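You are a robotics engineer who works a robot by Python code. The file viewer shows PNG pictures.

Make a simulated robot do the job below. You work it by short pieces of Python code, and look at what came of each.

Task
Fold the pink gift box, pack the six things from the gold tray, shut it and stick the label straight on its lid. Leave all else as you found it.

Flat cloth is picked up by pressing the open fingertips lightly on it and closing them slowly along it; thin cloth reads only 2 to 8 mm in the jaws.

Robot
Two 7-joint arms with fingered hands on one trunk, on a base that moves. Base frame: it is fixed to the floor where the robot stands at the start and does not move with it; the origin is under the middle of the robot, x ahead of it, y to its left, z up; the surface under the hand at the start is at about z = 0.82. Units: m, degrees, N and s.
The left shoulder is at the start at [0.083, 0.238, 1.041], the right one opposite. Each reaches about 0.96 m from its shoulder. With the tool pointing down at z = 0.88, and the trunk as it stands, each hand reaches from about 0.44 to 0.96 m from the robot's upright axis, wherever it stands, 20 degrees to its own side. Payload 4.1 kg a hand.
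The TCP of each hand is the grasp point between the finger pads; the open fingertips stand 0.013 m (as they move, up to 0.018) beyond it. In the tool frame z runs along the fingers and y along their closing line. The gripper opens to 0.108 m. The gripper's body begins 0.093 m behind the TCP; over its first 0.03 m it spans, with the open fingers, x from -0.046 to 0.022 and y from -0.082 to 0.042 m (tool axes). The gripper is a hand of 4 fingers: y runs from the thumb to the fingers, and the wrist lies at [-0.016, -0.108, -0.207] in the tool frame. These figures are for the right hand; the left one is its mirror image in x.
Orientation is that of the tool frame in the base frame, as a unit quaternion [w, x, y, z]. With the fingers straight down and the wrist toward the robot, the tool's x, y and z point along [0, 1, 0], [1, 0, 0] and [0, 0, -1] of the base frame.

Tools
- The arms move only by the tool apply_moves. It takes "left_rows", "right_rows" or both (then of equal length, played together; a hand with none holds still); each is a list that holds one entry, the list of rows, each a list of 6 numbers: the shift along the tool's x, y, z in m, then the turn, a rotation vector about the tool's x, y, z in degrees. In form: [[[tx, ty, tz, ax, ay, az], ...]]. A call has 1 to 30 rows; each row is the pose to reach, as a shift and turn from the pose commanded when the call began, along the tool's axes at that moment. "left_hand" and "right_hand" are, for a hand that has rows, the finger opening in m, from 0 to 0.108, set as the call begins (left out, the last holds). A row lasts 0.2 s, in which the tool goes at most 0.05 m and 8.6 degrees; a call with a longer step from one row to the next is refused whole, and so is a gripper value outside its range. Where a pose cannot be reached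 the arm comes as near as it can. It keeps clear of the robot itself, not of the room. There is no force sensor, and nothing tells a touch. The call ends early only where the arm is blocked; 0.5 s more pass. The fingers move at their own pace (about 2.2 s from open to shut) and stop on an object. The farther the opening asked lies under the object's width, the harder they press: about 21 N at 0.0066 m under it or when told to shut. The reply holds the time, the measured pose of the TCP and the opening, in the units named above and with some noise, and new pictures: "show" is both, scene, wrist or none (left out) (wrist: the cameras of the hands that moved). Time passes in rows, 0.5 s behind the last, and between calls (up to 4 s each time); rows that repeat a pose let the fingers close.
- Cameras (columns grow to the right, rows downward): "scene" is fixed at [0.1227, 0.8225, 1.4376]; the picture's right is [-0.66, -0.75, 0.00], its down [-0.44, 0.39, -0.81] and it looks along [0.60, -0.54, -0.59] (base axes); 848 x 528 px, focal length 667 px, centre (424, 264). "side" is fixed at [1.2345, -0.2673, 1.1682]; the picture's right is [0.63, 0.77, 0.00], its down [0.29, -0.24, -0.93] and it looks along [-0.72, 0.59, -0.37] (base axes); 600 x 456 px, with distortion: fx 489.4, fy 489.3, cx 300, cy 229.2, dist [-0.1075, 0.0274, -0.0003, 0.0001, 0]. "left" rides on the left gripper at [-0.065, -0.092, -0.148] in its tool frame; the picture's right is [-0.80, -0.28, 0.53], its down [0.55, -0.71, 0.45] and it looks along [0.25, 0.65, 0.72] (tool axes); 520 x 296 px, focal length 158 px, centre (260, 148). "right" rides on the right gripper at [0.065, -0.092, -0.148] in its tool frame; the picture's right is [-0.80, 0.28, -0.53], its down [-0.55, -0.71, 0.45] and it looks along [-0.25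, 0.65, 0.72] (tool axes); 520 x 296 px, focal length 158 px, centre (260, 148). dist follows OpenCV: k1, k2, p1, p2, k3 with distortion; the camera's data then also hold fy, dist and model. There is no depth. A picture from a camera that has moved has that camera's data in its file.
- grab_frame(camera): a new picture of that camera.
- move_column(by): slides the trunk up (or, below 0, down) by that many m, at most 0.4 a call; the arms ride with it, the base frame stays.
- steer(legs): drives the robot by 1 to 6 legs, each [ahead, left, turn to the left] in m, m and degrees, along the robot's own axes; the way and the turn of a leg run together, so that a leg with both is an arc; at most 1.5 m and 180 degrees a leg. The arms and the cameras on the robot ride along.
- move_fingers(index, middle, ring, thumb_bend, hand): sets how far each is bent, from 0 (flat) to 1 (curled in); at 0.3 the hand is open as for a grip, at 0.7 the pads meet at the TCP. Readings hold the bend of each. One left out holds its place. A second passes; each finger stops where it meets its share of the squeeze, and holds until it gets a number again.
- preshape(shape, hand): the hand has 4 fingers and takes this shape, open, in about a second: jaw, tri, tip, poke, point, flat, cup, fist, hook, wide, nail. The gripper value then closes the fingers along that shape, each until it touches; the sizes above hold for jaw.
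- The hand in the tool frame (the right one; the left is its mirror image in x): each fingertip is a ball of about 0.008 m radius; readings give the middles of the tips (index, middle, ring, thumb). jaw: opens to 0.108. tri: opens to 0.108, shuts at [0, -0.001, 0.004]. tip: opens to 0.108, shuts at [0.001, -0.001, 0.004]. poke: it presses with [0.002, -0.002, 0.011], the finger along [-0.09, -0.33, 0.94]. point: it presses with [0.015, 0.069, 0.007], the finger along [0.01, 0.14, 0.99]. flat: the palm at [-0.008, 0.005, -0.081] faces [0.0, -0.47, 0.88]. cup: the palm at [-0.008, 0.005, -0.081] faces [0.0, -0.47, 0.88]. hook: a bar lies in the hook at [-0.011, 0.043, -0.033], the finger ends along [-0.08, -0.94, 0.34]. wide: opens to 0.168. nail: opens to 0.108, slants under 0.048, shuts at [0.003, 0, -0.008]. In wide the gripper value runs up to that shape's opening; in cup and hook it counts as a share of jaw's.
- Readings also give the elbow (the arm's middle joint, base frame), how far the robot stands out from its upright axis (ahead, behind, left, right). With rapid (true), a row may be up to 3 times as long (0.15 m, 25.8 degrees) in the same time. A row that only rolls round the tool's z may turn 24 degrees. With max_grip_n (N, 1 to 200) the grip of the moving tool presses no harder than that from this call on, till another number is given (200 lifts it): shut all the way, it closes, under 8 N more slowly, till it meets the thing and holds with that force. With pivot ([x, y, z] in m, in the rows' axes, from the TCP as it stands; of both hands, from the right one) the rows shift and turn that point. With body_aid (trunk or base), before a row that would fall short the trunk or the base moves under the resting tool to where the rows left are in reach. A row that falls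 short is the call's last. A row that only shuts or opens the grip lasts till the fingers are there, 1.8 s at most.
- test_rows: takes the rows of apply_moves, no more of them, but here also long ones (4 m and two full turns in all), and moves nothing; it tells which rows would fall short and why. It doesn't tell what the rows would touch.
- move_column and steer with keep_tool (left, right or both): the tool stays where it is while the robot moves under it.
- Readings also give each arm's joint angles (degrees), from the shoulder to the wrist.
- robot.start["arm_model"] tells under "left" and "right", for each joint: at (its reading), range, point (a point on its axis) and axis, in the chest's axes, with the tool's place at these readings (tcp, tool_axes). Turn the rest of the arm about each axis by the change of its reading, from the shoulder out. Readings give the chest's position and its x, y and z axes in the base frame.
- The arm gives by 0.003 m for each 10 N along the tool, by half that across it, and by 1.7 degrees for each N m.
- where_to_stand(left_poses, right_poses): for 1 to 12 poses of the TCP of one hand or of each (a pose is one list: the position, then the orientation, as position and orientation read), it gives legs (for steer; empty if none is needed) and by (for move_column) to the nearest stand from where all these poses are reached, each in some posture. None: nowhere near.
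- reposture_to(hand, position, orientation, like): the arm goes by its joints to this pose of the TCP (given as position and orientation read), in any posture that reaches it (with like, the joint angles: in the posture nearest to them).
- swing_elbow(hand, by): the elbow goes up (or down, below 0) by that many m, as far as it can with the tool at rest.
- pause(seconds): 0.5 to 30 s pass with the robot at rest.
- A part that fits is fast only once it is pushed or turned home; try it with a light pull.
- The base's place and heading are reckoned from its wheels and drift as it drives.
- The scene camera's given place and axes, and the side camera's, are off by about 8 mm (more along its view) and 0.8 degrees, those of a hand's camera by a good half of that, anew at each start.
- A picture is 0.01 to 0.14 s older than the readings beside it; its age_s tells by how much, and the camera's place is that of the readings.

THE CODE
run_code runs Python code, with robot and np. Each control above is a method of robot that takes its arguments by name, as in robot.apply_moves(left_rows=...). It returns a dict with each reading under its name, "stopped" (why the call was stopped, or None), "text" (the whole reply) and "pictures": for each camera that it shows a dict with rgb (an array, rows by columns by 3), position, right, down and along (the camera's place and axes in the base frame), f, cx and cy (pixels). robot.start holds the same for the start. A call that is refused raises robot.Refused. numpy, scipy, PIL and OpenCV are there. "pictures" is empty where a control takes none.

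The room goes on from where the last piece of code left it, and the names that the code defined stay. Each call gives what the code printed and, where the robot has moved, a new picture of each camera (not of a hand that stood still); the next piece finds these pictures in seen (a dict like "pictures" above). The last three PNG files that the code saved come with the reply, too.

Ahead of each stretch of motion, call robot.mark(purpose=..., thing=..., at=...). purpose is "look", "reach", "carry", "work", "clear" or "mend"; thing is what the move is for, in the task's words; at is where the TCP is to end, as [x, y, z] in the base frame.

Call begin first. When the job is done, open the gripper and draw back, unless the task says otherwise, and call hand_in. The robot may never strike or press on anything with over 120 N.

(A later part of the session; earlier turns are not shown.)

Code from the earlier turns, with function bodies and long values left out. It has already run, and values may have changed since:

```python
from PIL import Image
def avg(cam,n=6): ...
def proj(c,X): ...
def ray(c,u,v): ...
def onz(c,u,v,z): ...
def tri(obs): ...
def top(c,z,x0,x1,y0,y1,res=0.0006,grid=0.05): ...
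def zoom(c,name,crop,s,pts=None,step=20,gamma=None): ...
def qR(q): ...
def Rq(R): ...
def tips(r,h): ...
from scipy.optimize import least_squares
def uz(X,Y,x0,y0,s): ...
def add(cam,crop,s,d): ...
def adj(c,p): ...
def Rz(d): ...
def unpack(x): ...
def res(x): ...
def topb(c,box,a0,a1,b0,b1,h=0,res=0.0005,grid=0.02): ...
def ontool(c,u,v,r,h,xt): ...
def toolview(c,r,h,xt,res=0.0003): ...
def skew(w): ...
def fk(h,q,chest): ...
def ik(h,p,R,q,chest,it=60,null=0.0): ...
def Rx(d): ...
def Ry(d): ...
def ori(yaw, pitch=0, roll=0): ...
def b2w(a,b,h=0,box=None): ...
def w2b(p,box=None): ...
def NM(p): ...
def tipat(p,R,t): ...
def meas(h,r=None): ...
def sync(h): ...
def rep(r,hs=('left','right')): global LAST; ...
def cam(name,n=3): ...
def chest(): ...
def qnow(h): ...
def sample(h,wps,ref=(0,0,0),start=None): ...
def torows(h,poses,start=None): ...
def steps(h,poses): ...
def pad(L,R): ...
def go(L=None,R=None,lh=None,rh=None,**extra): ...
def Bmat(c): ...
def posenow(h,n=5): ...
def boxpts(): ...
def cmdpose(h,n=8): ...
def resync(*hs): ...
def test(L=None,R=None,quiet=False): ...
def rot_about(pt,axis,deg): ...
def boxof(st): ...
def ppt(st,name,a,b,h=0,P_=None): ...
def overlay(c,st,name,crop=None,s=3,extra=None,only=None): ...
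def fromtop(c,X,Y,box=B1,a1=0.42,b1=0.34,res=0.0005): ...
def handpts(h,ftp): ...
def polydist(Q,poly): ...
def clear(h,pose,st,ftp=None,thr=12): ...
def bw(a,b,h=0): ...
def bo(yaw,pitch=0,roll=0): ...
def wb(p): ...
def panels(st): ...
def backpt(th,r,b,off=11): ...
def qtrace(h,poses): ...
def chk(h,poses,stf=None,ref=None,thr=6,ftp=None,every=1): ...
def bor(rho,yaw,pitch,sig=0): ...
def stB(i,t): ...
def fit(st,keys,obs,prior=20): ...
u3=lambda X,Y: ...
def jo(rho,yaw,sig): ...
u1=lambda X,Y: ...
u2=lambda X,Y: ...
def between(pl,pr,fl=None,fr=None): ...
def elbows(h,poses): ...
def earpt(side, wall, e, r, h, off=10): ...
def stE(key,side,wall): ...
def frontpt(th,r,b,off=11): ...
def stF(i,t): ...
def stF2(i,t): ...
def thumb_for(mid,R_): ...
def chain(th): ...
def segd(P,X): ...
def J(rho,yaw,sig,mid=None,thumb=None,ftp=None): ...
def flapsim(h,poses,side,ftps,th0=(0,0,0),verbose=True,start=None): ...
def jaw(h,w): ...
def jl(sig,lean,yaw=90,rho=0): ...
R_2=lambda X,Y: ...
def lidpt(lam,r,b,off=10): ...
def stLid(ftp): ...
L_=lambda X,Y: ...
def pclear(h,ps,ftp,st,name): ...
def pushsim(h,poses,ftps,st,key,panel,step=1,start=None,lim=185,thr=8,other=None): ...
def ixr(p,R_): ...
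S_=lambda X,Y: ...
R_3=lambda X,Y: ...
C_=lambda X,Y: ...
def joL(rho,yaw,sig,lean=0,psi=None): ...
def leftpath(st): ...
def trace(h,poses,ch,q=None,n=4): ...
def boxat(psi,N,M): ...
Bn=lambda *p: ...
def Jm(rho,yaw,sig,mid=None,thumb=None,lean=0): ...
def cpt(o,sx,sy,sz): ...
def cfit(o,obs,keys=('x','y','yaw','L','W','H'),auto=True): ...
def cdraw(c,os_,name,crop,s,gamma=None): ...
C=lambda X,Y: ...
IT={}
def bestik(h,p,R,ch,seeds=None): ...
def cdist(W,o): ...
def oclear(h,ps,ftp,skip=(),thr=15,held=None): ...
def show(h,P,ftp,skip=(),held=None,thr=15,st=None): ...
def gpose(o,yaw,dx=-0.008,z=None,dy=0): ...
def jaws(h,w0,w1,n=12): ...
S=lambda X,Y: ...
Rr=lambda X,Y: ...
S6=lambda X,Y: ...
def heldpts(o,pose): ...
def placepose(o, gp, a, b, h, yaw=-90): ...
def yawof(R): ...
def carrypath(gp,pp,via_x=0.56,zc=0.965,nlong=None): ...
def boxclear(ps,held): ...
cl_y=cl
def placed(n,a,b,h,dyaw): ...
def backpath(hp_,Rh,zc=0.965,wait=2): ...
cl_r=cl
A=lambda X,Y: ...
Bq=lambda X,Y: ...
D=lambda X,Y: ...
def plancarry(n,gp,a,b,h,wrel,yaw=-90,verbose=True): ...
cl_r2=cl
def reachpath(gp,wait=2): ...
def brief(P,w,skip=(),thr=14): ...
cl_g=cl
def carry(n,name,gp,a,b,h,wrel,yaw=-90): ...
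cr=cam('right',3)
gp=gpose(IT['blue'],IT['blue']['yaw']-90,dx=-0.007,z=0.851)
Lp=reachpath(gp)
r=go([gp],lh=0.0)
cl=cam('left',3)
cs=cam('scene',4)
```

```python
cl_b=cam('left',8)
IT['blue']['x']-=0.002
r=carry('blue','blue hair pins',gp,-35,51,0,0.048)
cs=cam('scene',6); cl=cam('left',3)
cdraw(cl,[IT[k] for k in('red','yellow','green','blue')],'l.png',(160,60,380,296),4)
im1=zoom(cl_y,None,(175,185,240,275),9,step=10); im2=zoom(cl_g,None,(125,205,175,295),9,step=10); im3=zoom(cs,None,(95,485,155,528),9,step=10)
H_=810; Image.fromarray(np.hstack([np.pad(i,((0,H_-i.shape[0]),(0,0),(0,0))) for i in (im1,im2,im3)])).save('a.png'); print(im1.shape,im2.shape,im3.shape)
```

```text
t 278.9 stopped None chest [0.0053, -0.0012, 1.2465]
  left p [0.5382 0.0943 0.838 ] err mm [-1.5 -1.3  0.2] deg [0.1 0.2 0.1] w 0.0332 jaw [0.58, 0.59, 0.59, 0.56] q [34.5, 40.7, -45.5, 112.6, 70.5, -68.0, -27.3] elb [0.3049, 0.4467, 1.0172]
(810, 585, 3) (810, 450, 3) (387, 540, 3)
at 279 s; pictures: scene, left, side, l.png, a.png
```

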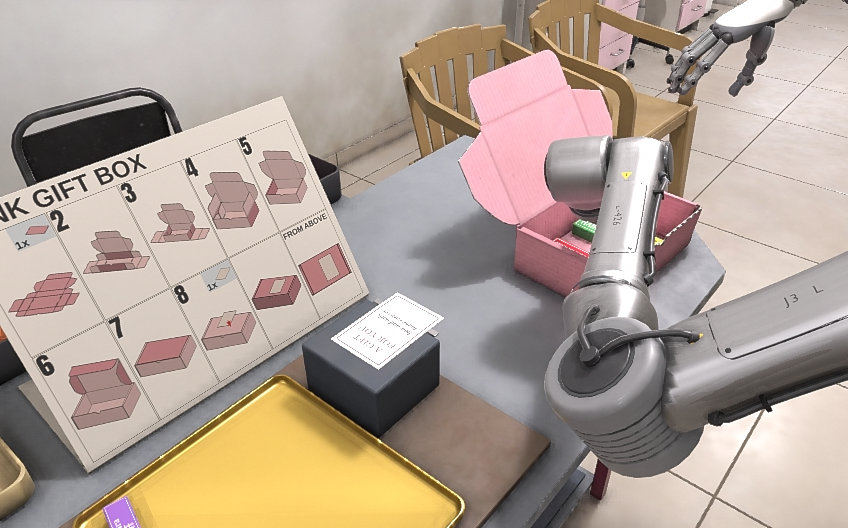

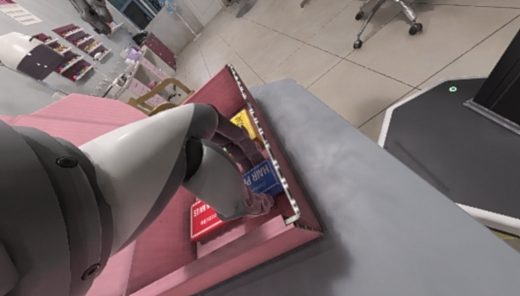

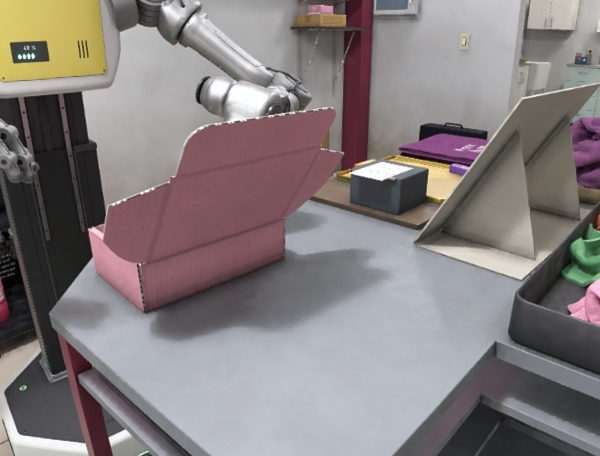

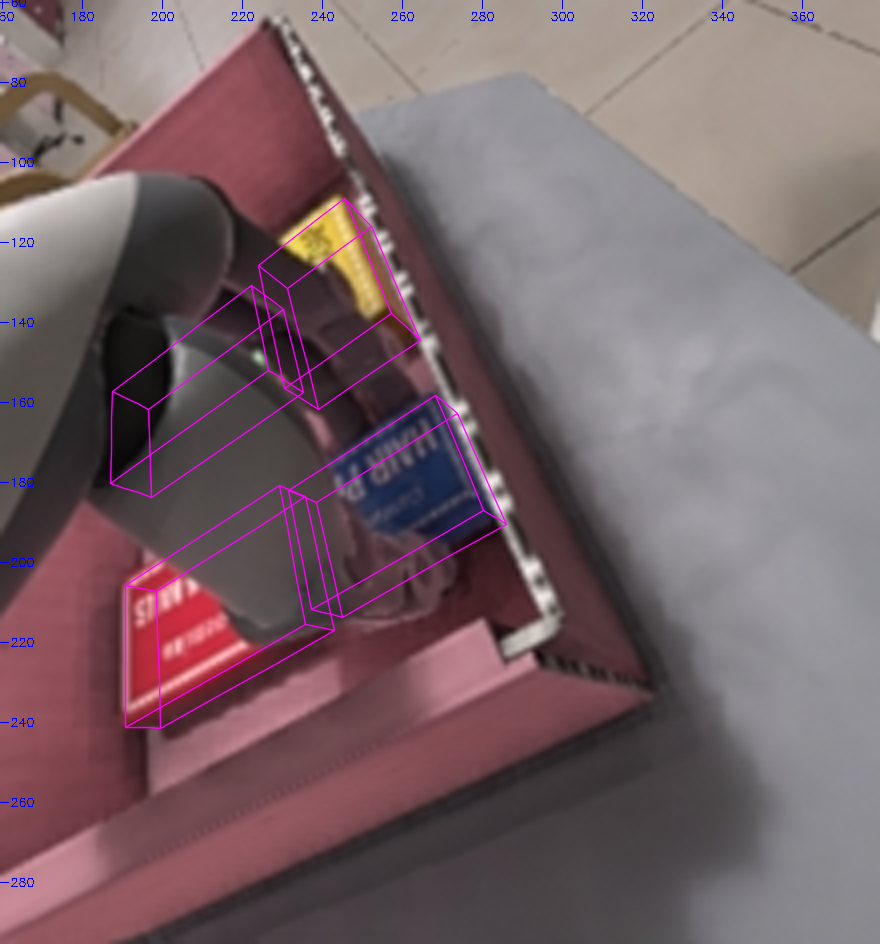

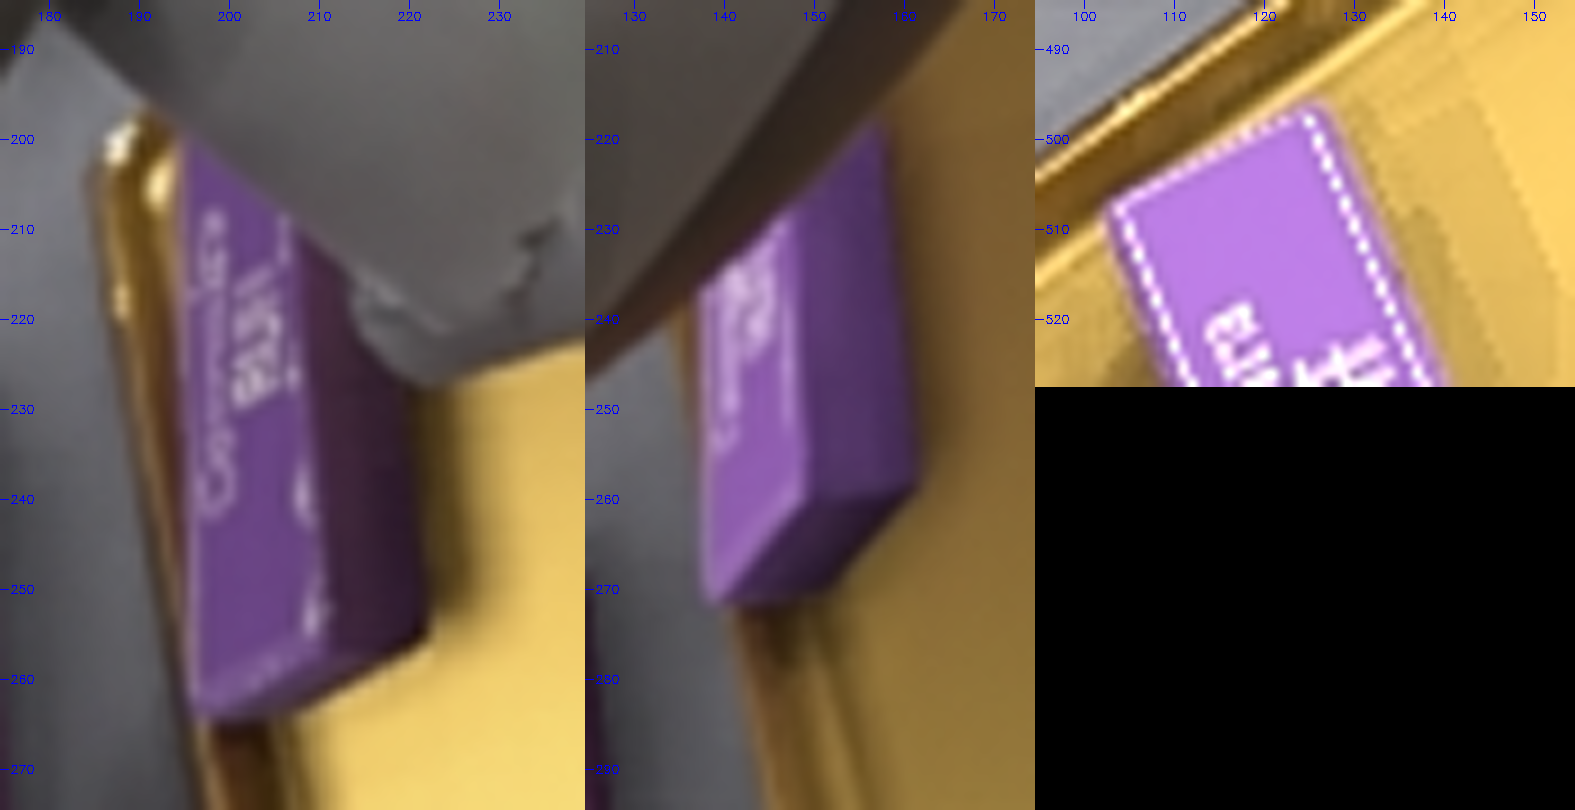

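```python
A=lambda X,Y:np.array(uz(X,Y,175,185,9)); Bq=lambda X,Y:np.array(uz(X-585,Y,125,205,9)); C=lambda X,Y:np.array(uz(X-1035,Y,95,485,9))
IT['purple']=cfit(IT['purple'],[(cl_y,(-1,1,1),A(190,728)),(cl_y,(-1,-1,1),A(332,650)),(cl_y,(-1,-1,0),A(435,642)),(cl_y,(-1,1,0),A(290,718)),(cl_g,(-1,1,1),Bq(703,610)),(cl_g,(-1,-1,1),Bq(808,495)),(cl_g,(-1,-1,0),Bq(922,482)),(cl_g,(-1,1,0),Bq(822,598)),(cs,(1,1,1),C(1102,203)),(cs,(1,-1,1),C(1318,97))])
print('rim',[np.round(onz(cl_y,*A(X,Y),0.847),3) for X,Y in [(110,200),(122,300),(195,780)]],[np.round(onz(cs,*C(X,Y),0.847),3) for X,Y in [(1040,165),(1280,5)]])
for n in ('purple','orange'):
    o=IT[n]
    for yaw in (o['yaw'],o['yaw']+90) if n=='purple' else (o['yaw']-90,):
        g_=gpose(o,yaw,dx=-0.005,z=0.856); q,e,mg=bestik('left',*g_,chest()); print(n,round(yaw),np.round(q),e,mg)
```

```text
{'x': 0.5894, 'y': 0.7966, 'z0': 0.8375, 'yaw': -5.6372, 'L': 85.1456, 'W': 24.358, 'H': 17.204} res [ 0.2 -0.1  0.2  0.5 -0.2  0.6  0.9 -0.2 -0.1 -0.4 -0.4 -0.5 -0.9  0.2 -0.5 -0.5 -0.7  0.5  0.5 -0.4]
rim [array([0.634, 0.831, 0.847]), array([0.615, 0.83 , 0.847]), array([0.545, 0.822, 0.847])] [array([0.649, 0.807, 0.847]), array([0.652, 0.779, 0.847])]
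purple -6 [ 42.  62. -16.  21.  90. -59. -57.] 0.0017088128177446817 18.717928425640803
purple 84 [ 32.  52. -13.  48.  18. -72.  74.] 2.2112815424175785e-13 42.64014700882777
orange 6 [-33.  72.   8. 112.  53. -38.  25.] 1.6481663590695363e-14 32.007834626776116
at 279 s; pictures: none, as the robot has not moved
```

```python
TR=dict(x=0.526,y=0.683,z0=0.847,yaw=7.5,L=283,W=272,H=0)
cs=cam('scene',6)
ims=[cdraw(cl_r,[TR],None,(230,50,470,296),3),cdraw(cl_r2,[TR],None,(200,10,520,280),3)]
Image.fromarray(np.hstack([np.pad(i,((0,810-i.shape[0]),(0,0),(0,0))) for i in ims])).save('a.png')
cdraw(cs,[TR],'s.png',(60,360,480,528),3)
cdraw(cl_y,[TR],'b.png',(170,50,520,296),4)
```

```text
at 279 s; pictures: a.png, s.png, b.png
```

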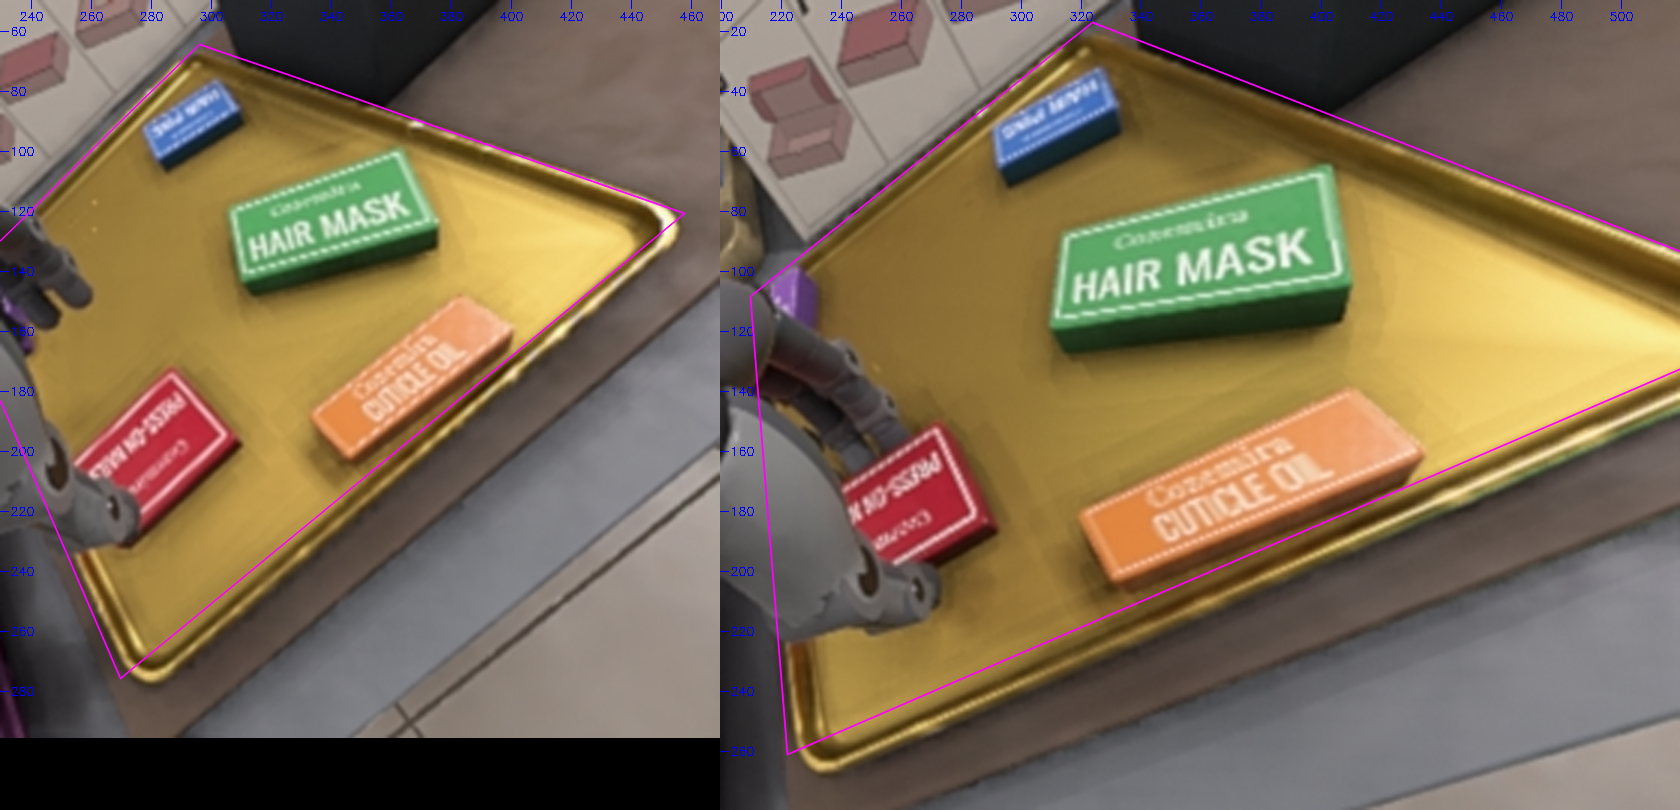

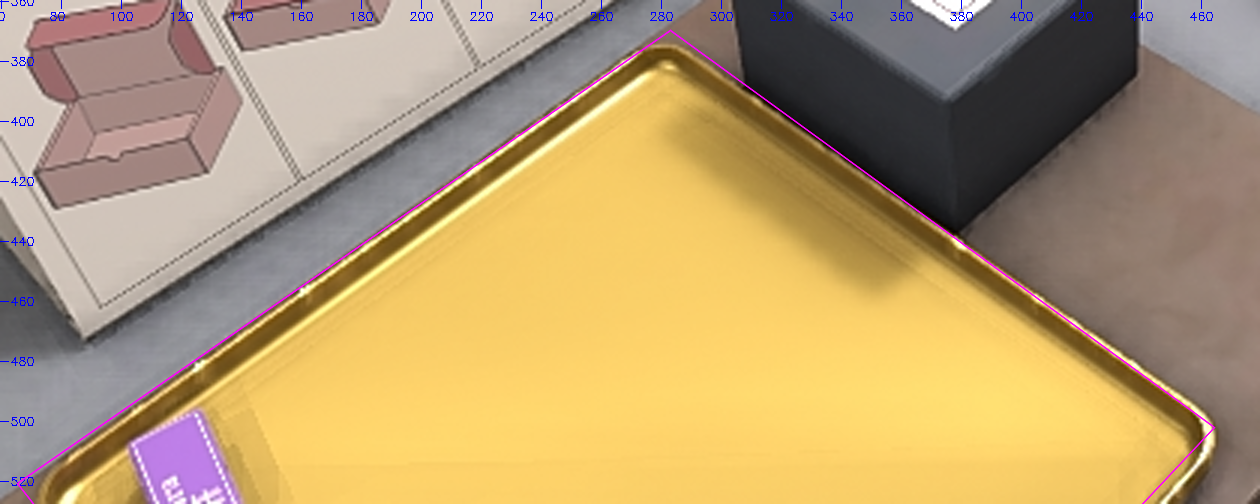

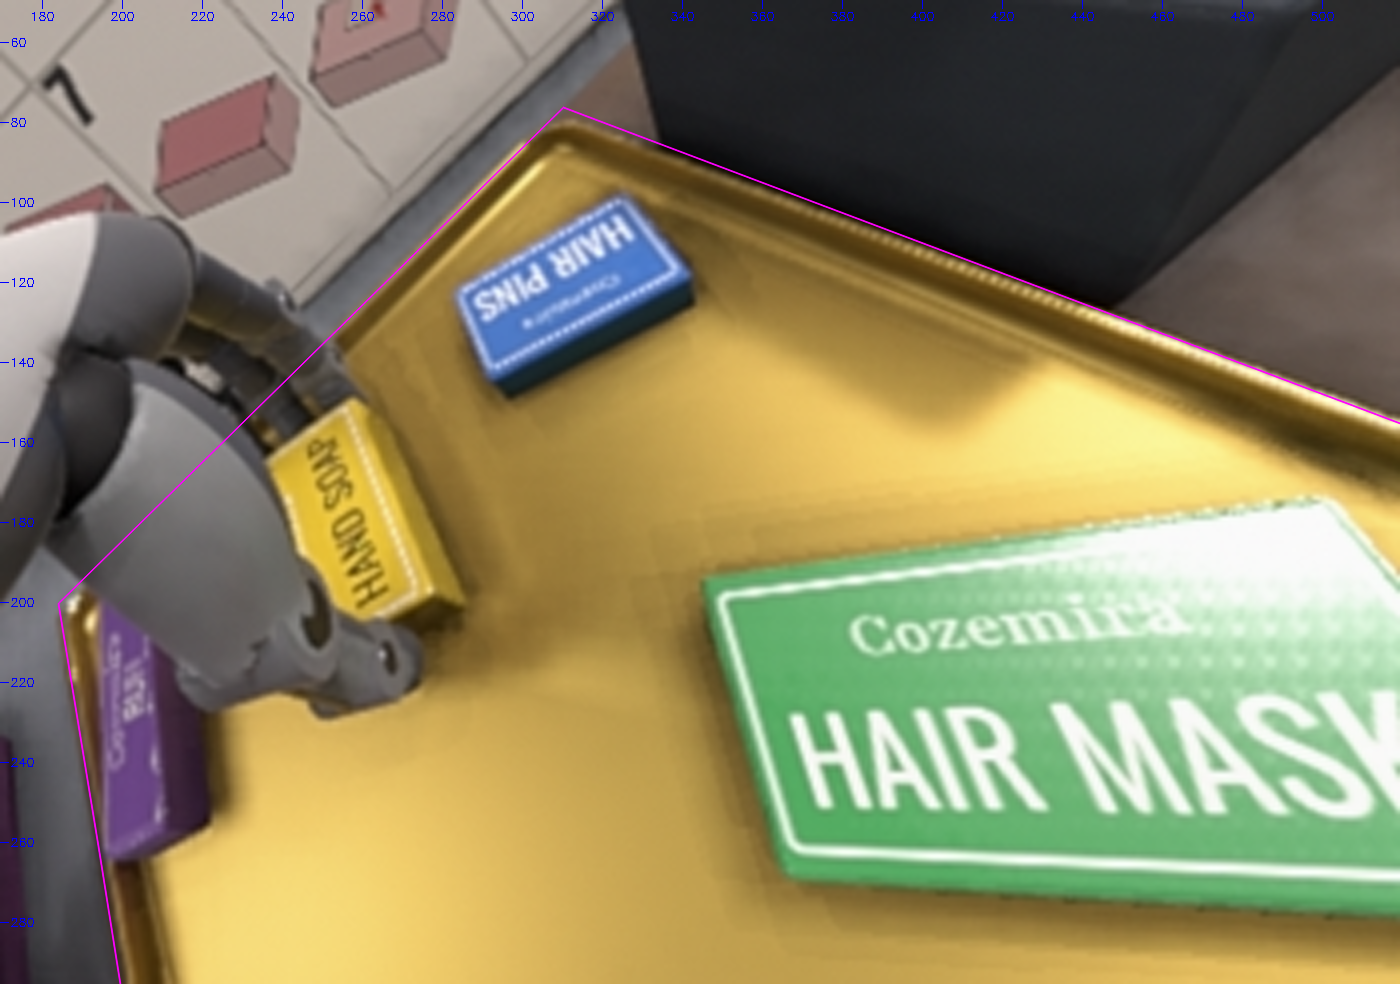

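```python
a1=lambda X,Y:uz(X,Y,230,50,3); a2=lambda X,Y:uz(X-720,Y,200,10,3); s3=lambda X,Y:uz(X,Y,60,360,3); b4=lambda X,Y:uz(X,Y,170,50,4)
ed={'back':((1,1,0),(1,-1,0)),'front':((-1,1,0),(-1,-1,0)),'right':((1,-1,0),(-1,-1,0)),'left':((1,1,0),(-1,1,0))}
pts=[(cl_r,'right',a1(416,125)),(cl_r,'right',a1(600,186)),(cl_r,'front',a1(515,374)),(cl_r,'front',a1(565,330)),(cl_r,'front',a1(305,565)),(cl_r,'left',a1(110,640)),(cl_r,'left',a1(88,590)),
(cl_r2,'front',a2(1440,498)),(cl_r2,'front',a2(1600,430)),(cl_r2,'front',a2(900,742)),(cl_r2,'left',a2(797,700)),(cl_r2,'back',a2(982,113)),
(cs,'back',s3(304,291)),(cs,'back',s3(200,365)),(cs,'right',s3(757,102)),(cs,'right',s3(960,244)),(cs,'right',s3(1132,365)),(cs,'front',s3(1185,482)),
(cl_y,'right',b4(1130,327)),(cl_y,'right',b4(630,143)),(cl_y,'left',b4(75,672)),(cl_y,'left',b4(130,940)),(cl_y,'back',b4(510,160))]
def f(d):
    o=dict(TR,x=TR['x']+d[0]/1000,y=TR['y']+d[1]/1000,z0=TR['z0']+d[2]/1000,yaw=TR['yaw']+d[3],L=TR['L']+d[4],W=TR['W']+d[5]); out=[]
    for c,e,uv in pts:
        p,q=cpt(o,*ed[e][0]),cpt(o,*ed[e][1]); n=np.cross(q-p,ray(c,*uv)); out.append((p-c['position'])@n/np.linalg.norm(n)*1000)
    f.o=o; return np.array(out)
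s_=least_squares(f,np.zeros(6)); f(s_.x); TR=f.o; print(TR,np.round(s_.fun,1))
def rimd(W):
    Q=(W-np.array([TR['x'],TR['y'],TR['z0']]))@Rz(TR['yaw'])*1000
    return np.round(np.c_[np.minimum(TR['L']/2-np.abs(Q[:,0]),TR['W']/2-np.abs(Q[:,1])),Q[:,2]],1)
o=IT['purple']; print('purple face',rimd(np.array([cpt(o,s,1,1) for s in (-1,0,1)])).tolist())
o=IT['orange']; print('orange face',rimd(np.array([cpt(o,s,1,1) for s in (-1,0,1)])).tolist())
for n,yaw,dx,z,w in [('purple',IT['purple']['yaw']+90,-0.018,0.8545,0.031),('orange',IT['orange']['yaw']-90,-0.005,0.858,0.028)]:
    g_=gpose(IT[n],yaw,dx=dx,z=z); T=g_[0]+jaw('left',w)@g_[1].T; d=rimd(T); print(n,d.tolist(),np.round(np.hypot(*d.T)-8,1))
```

```text
{'x': np.float64(0.5250913949130939), 'y': np.float64(0.6829065990687985), 'z0': np.float64(0.8408440019240376), 'yaw': np.float64(8.763451808509604), 'L': np.float64(293.1603022258791), 'W': np.float64(275.7373705304573), 'H': 0} [ 1.   0.9 -0.5 -0.7  1.8  1.2  0.7 -0.7 -0.2  0.6 -0.6 -1.6  0.6  0.4 -0.3 -0.2  0.  -0.2 -0.5 -0.9 -0.3 -1.5 -0.1]
purple face [[12.9, 13.9], [23.5, 13.9], [21.4, 13.9]]
orange face [[7.8, 17.9], [9.3, 17.9], [10.8, 17.9]]
purple [[19.2, 9.7], [14.6, 9.5], [10.2, 14.1], [55.3, 11.2]] [13.5  9.4  9.4 48.4]
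orange [[41.0, 13.2], [41.8, 13.0], [42.5, 17.6], [-2.3, 14.7]] [35.1 35.8 38.   6.9]
at 279 s; pictures: none, as the robot has not moved
```

```python
gp=gpose(IT['orange'],IT['orange']['yaw']-90,dx=-0.005,z=0.8565)
Lp=reachpath(gp); brief(Lp,0.046,('blue','orange'),12)
ok=test(Lp); print(np.round(trace('left',Lp,chest())[::4]).astype(int))
pp,Cp=plancarry('orange',gp,34,50,14.1,0.034)
assert ok
robot.mark(purpose='reach',thing='orange cuticle oil',at=[round(float(v),3) for v in gp[0]])
r=go(Lp,lh=0.046)
r=go([gp],lh=0.0); print(r['left_fingertips'])
cl=cam('left',3); cs=cam('scene',4); cdraw(cl,[IT['orange']],'l.png',(160,80,380,296),5); cdraw(cs,[IT[k] for k in('red','yellow','green','blue')],'s.png',(500,160,710,325),5)
```

```text
0 [0.54  0.096 0.839] -86 index/table 6, middle/table 6, index/base 3, middle/base 3, thumb/base 4 | middle/yellow 8, ring/red 7
1 [0.54  0.096 0.841] -86 index/base 5, middle/base 5, thumb/base 6 | middle/yellow 9, ring/red 7
left 26 [0.046 5.456]
every row is in reach
[[  37   43  -49  112   73  -64  -27    0   32]
 [  48   52  -53  119   82  -61  -20    0   25]
 [  41   71  -48  127   80  -53   -4    0   17]
 [  23   91  -38  126   83  -39    0    0   18]
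 [   5  111  -37  119   96  -16   -1    0   25]
 [  80  115 -133  111   14   -2   82    0   14]
 [ 113  121 -146  103  -37    0  128  245    1]]
22 [0.611 0.102 0.882] -86  |  held a -3..71 b 41..61 h 40
23 [0.611 0.101 0.868] -86  | held/blue 12 held a -3..71 b 40..60 h 26
24 [0.611 0.101 0.861] -86  | held/blue 5, held/red 5 held a -3..71 b 40..60 h 19
25 [0.611 0.101 0.857] -86  | held/blue 3, held/red 0 held a -3..71 b 40..60 h 14
t 286.1 stopped None chest [0.0019, 0.0004, 1.2477]
  left p [0.4053 0.6335 0.8576] err mm [1.  1.1 1.1] deg [ 0.   0.  -0.1] w 0.0455 jaw [0.53, 0.53, 0.53, 0.53] q [-28.9, 61.5, 14.8, 113.2, 53.6, -49.8, 15.3] elb [-0.0423, 0.5746, 1.0915]
t 287.8 stopped None chest [0.0016, 0.0002, 1.2477]
  left p [0.4035 0.6319 0.8583] err mm [-0.8 -0.5  1.8] deg [ 0.   0.  -0.1] w 0.0143 jaw [0.65, 0.65, 0.65, 0.64] q [-28.9, 61.5, 14.8, 113.3, 53.5, -49.9, 15.4] elb [-0.0438, 0.5719, 1.0927]
[[-0.0092, 0.0126, 0.0051], [0.009, 0.014, 0.0038], [0.0264, 0.014, 0.0003], [0.0009, -0.0209, 0.0031]]
at 288 s; pictures: scene, left, side, l.png, s.png
```

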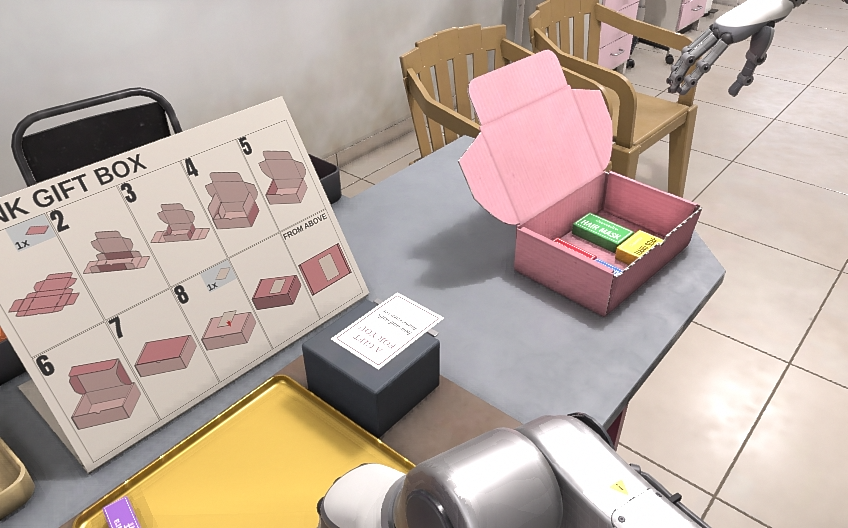

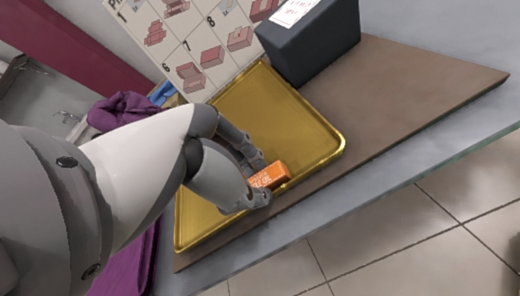

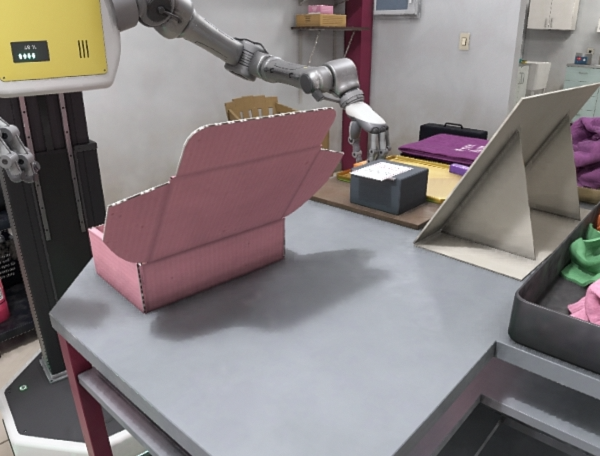

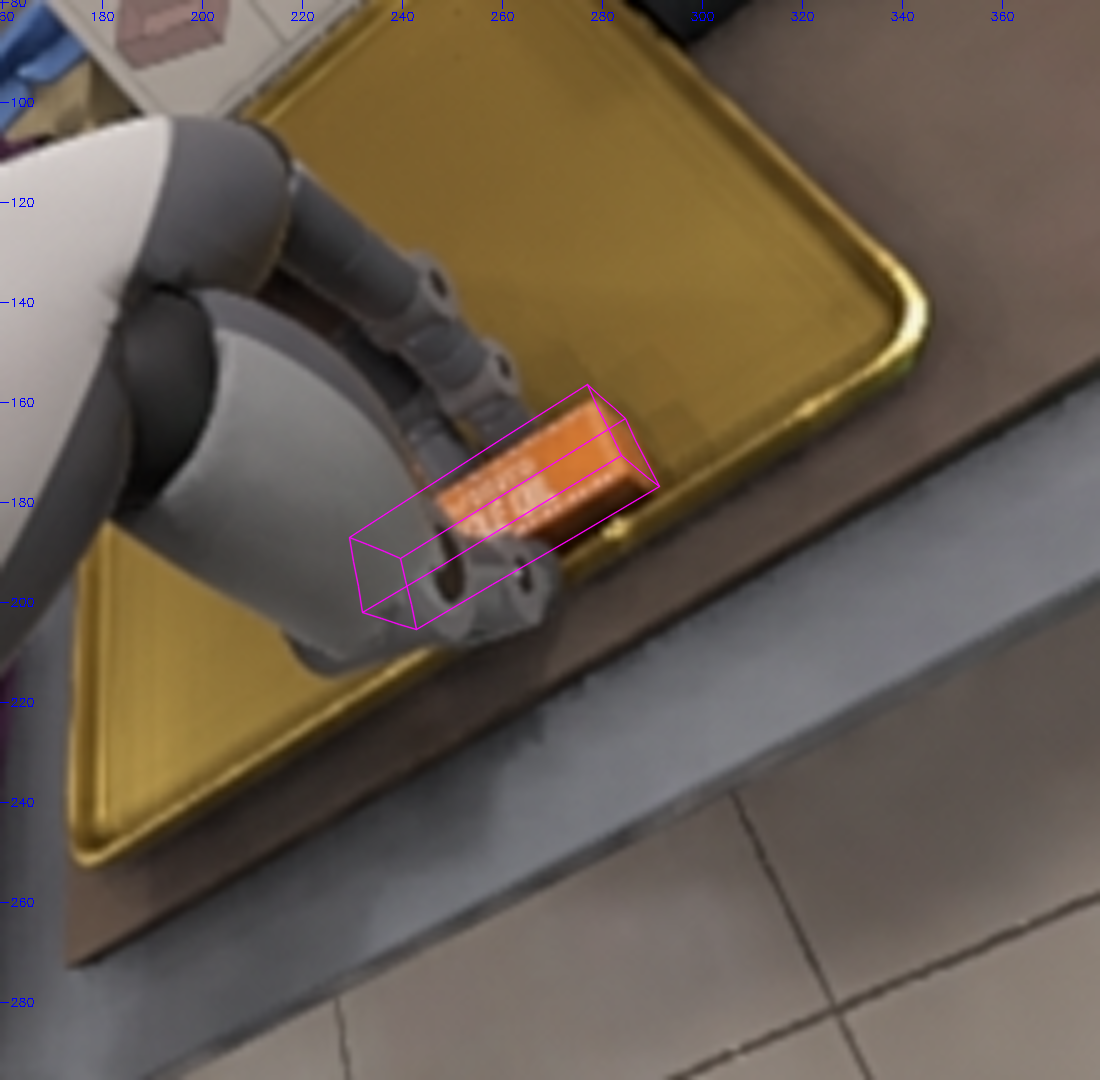

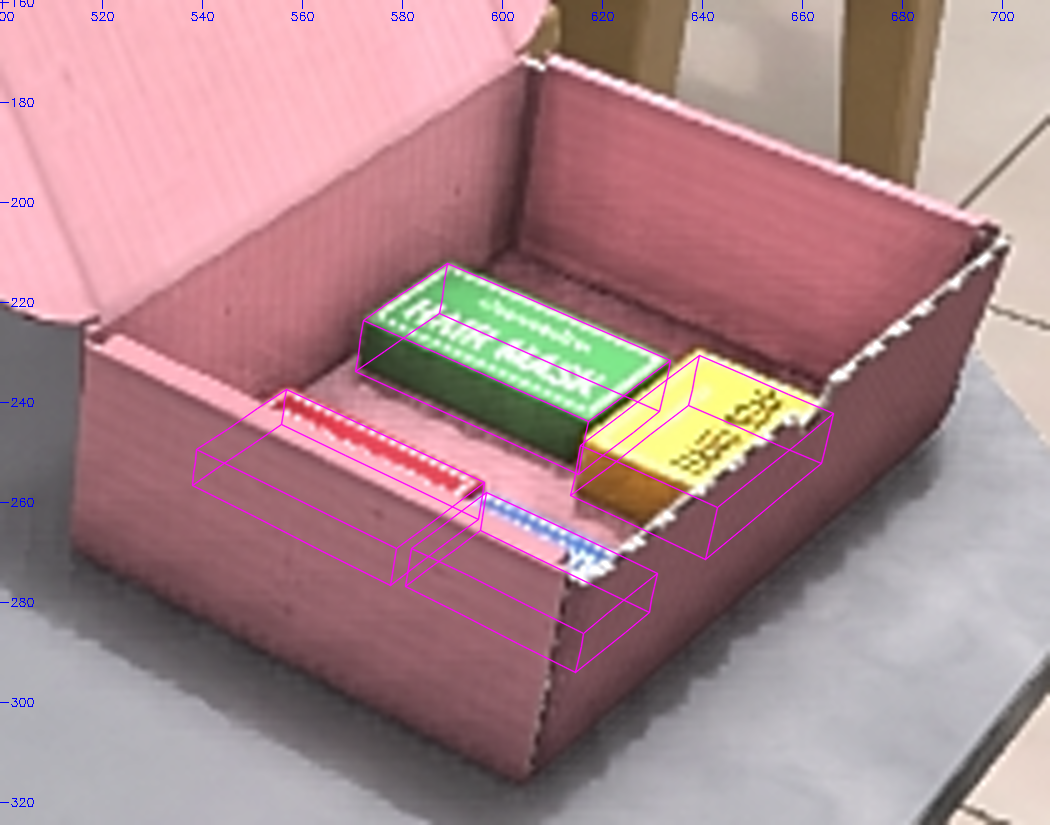

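```python
IT['orange']['x']-=0.003
r=carry('orange','orange cuticle oil',gp,34,49,14.0,0.034)
cl=cam('left',3); cr=cam('right',3)
cdraw(cl,[IT[k] for k in('red','orange')],'l.png',(160,60,380,296),4); cdraw(cr,[IT[k] for k in('orange',)],'r.png',(140,0,340,160),5)
gp=gpose(IT['purple'],IT['purple']['yaw']+90,dx=-0.016,z=0.8545)
Lp=backpath(gp[0]+[0,0,0.04],gp[1]); brief(Lp,0.034,('purple','orange'),12)
print(len(Lp),test(Lp))
print([(np.round(p,2).tolist(),round(yawof(R_))) for p,R_ in Lp[::3]])
```

```text
t 293.5 stopped None chest [0.0054, -0.0008, 1.2472]
  left p [0.6102 0.0959 0.8591] err mm [ 0.1 -1.6  0.6] deg [-0.2 -0.   0.1] w 0.0142 jaw [0.66, 0.66, 0.66, 0.62] q [42.1, 37.7, -43.5, 99.9, 77.1, -69.8, -34.2] elb [0.3484, 0.4218, 1.0399]
0 [0.61  0.097 0.859] -86  | middle/red 11
left 27 [0.041 7.758]
every row is in reach
27 True
[([0.61, 0.1, 0.86], -86), ([0.61, 0.1, 0.9], -86), ([0.6, 0.15, 0.95], -71), ([0.59, 0.26, 0.96], -48), ([0.58, 0.36, 0.96], -24), ([0.58, 0.47, 0.96], -1), ([0.58, 0.57, 0.96], 22), ([0.59, 0.66, 0.95], 46), ([0.6, 0.74, 0.92], 69)]
at 293 s; pictures: scene, left, side, l.png, r.png
```

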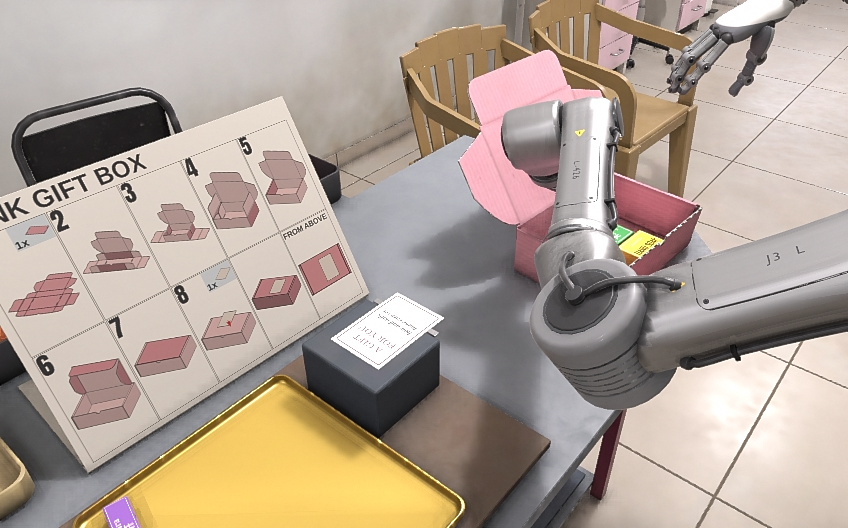

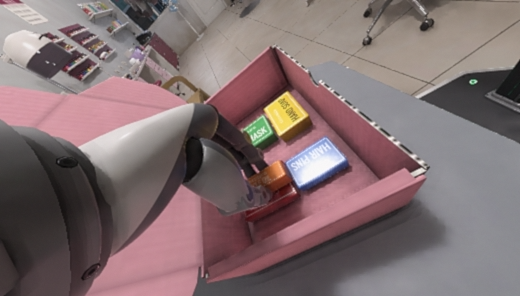

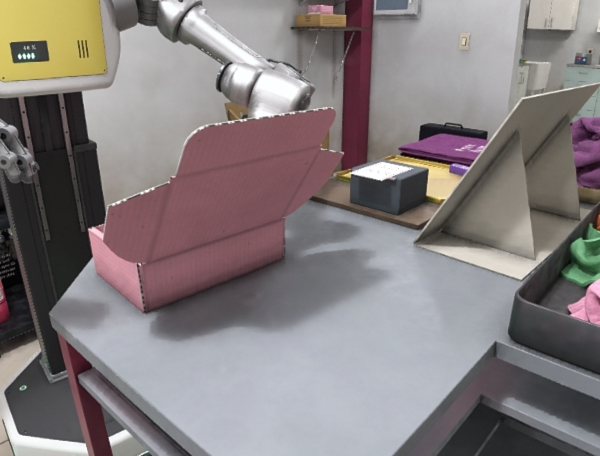

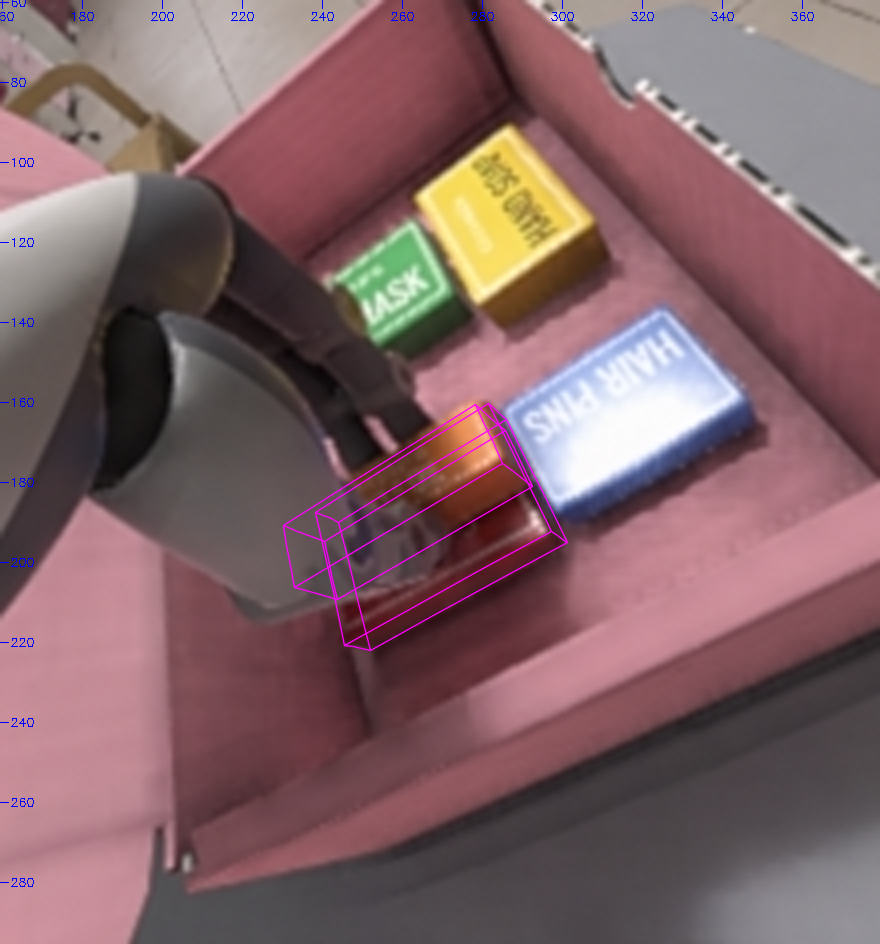

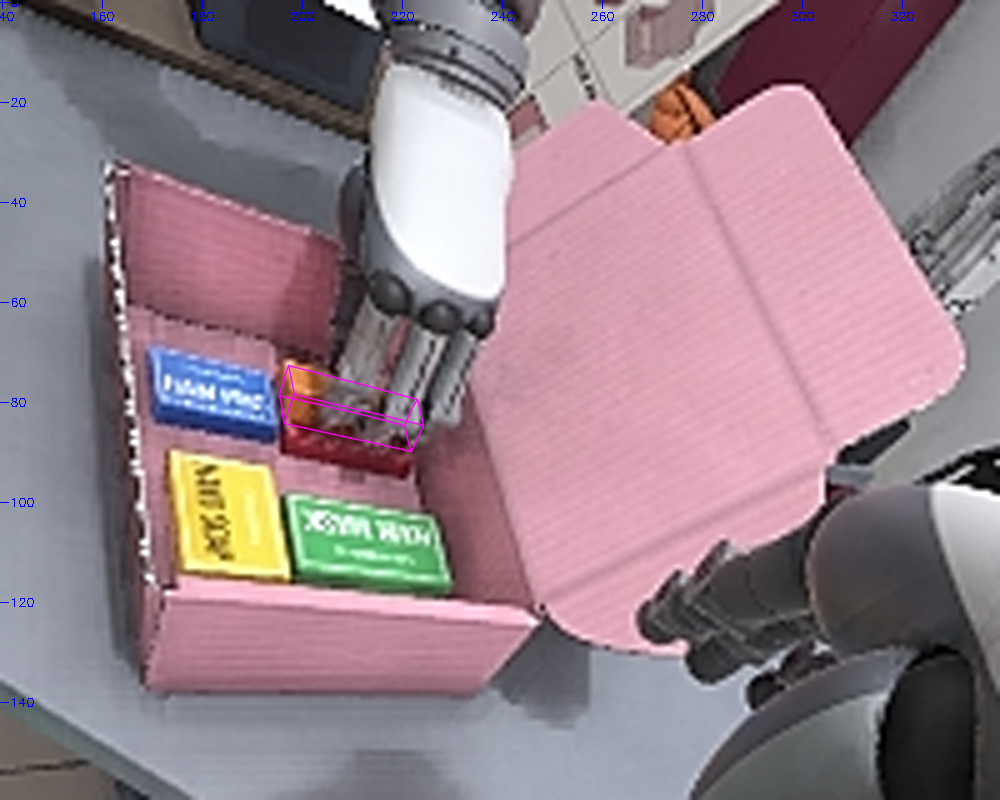

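```python
robot.mark(purpose='reach',thing='purple thing on the tray',at=[round(float(v),3) for v in gp[0]])
r=go(Lp,lh=0.034)
cl=cam('left',4); cs=cam('scene',4); cdraw(cl,[IT['purple'],TR],'l.png',(190,110,350,260),7); cdraw(cs,[IT[k] for k in('orange','green')],'s.png',(500,160,710,325),5)
print(r['left_fingertips'])
```

```text
t 301.1 stopped None chest [0.0044, 0.0009, 1.2466]
  left p [0.6055 0.7932 0.8948] err mm [ 0.1 -1.9  0.3] deg [-0.1  0.2 -0.1] w 0.0312 jaw [0.57, 0.58, 0.58, 0.58] q [32.9, 56.1, -15.4, 52.8, 22.1, -77.6, 75.3] elb [0.2742, 0.5332, 1.0914]
[[-0.0091, 0.0249, 0.0051], [0.0092, 0.0244, 0.0035], [0.0287, 0.0251, -0.0002], [0.0023, -0.0268, 0.003]]
at 301 s; pictures: scene, left, side, l.png, s.png
```

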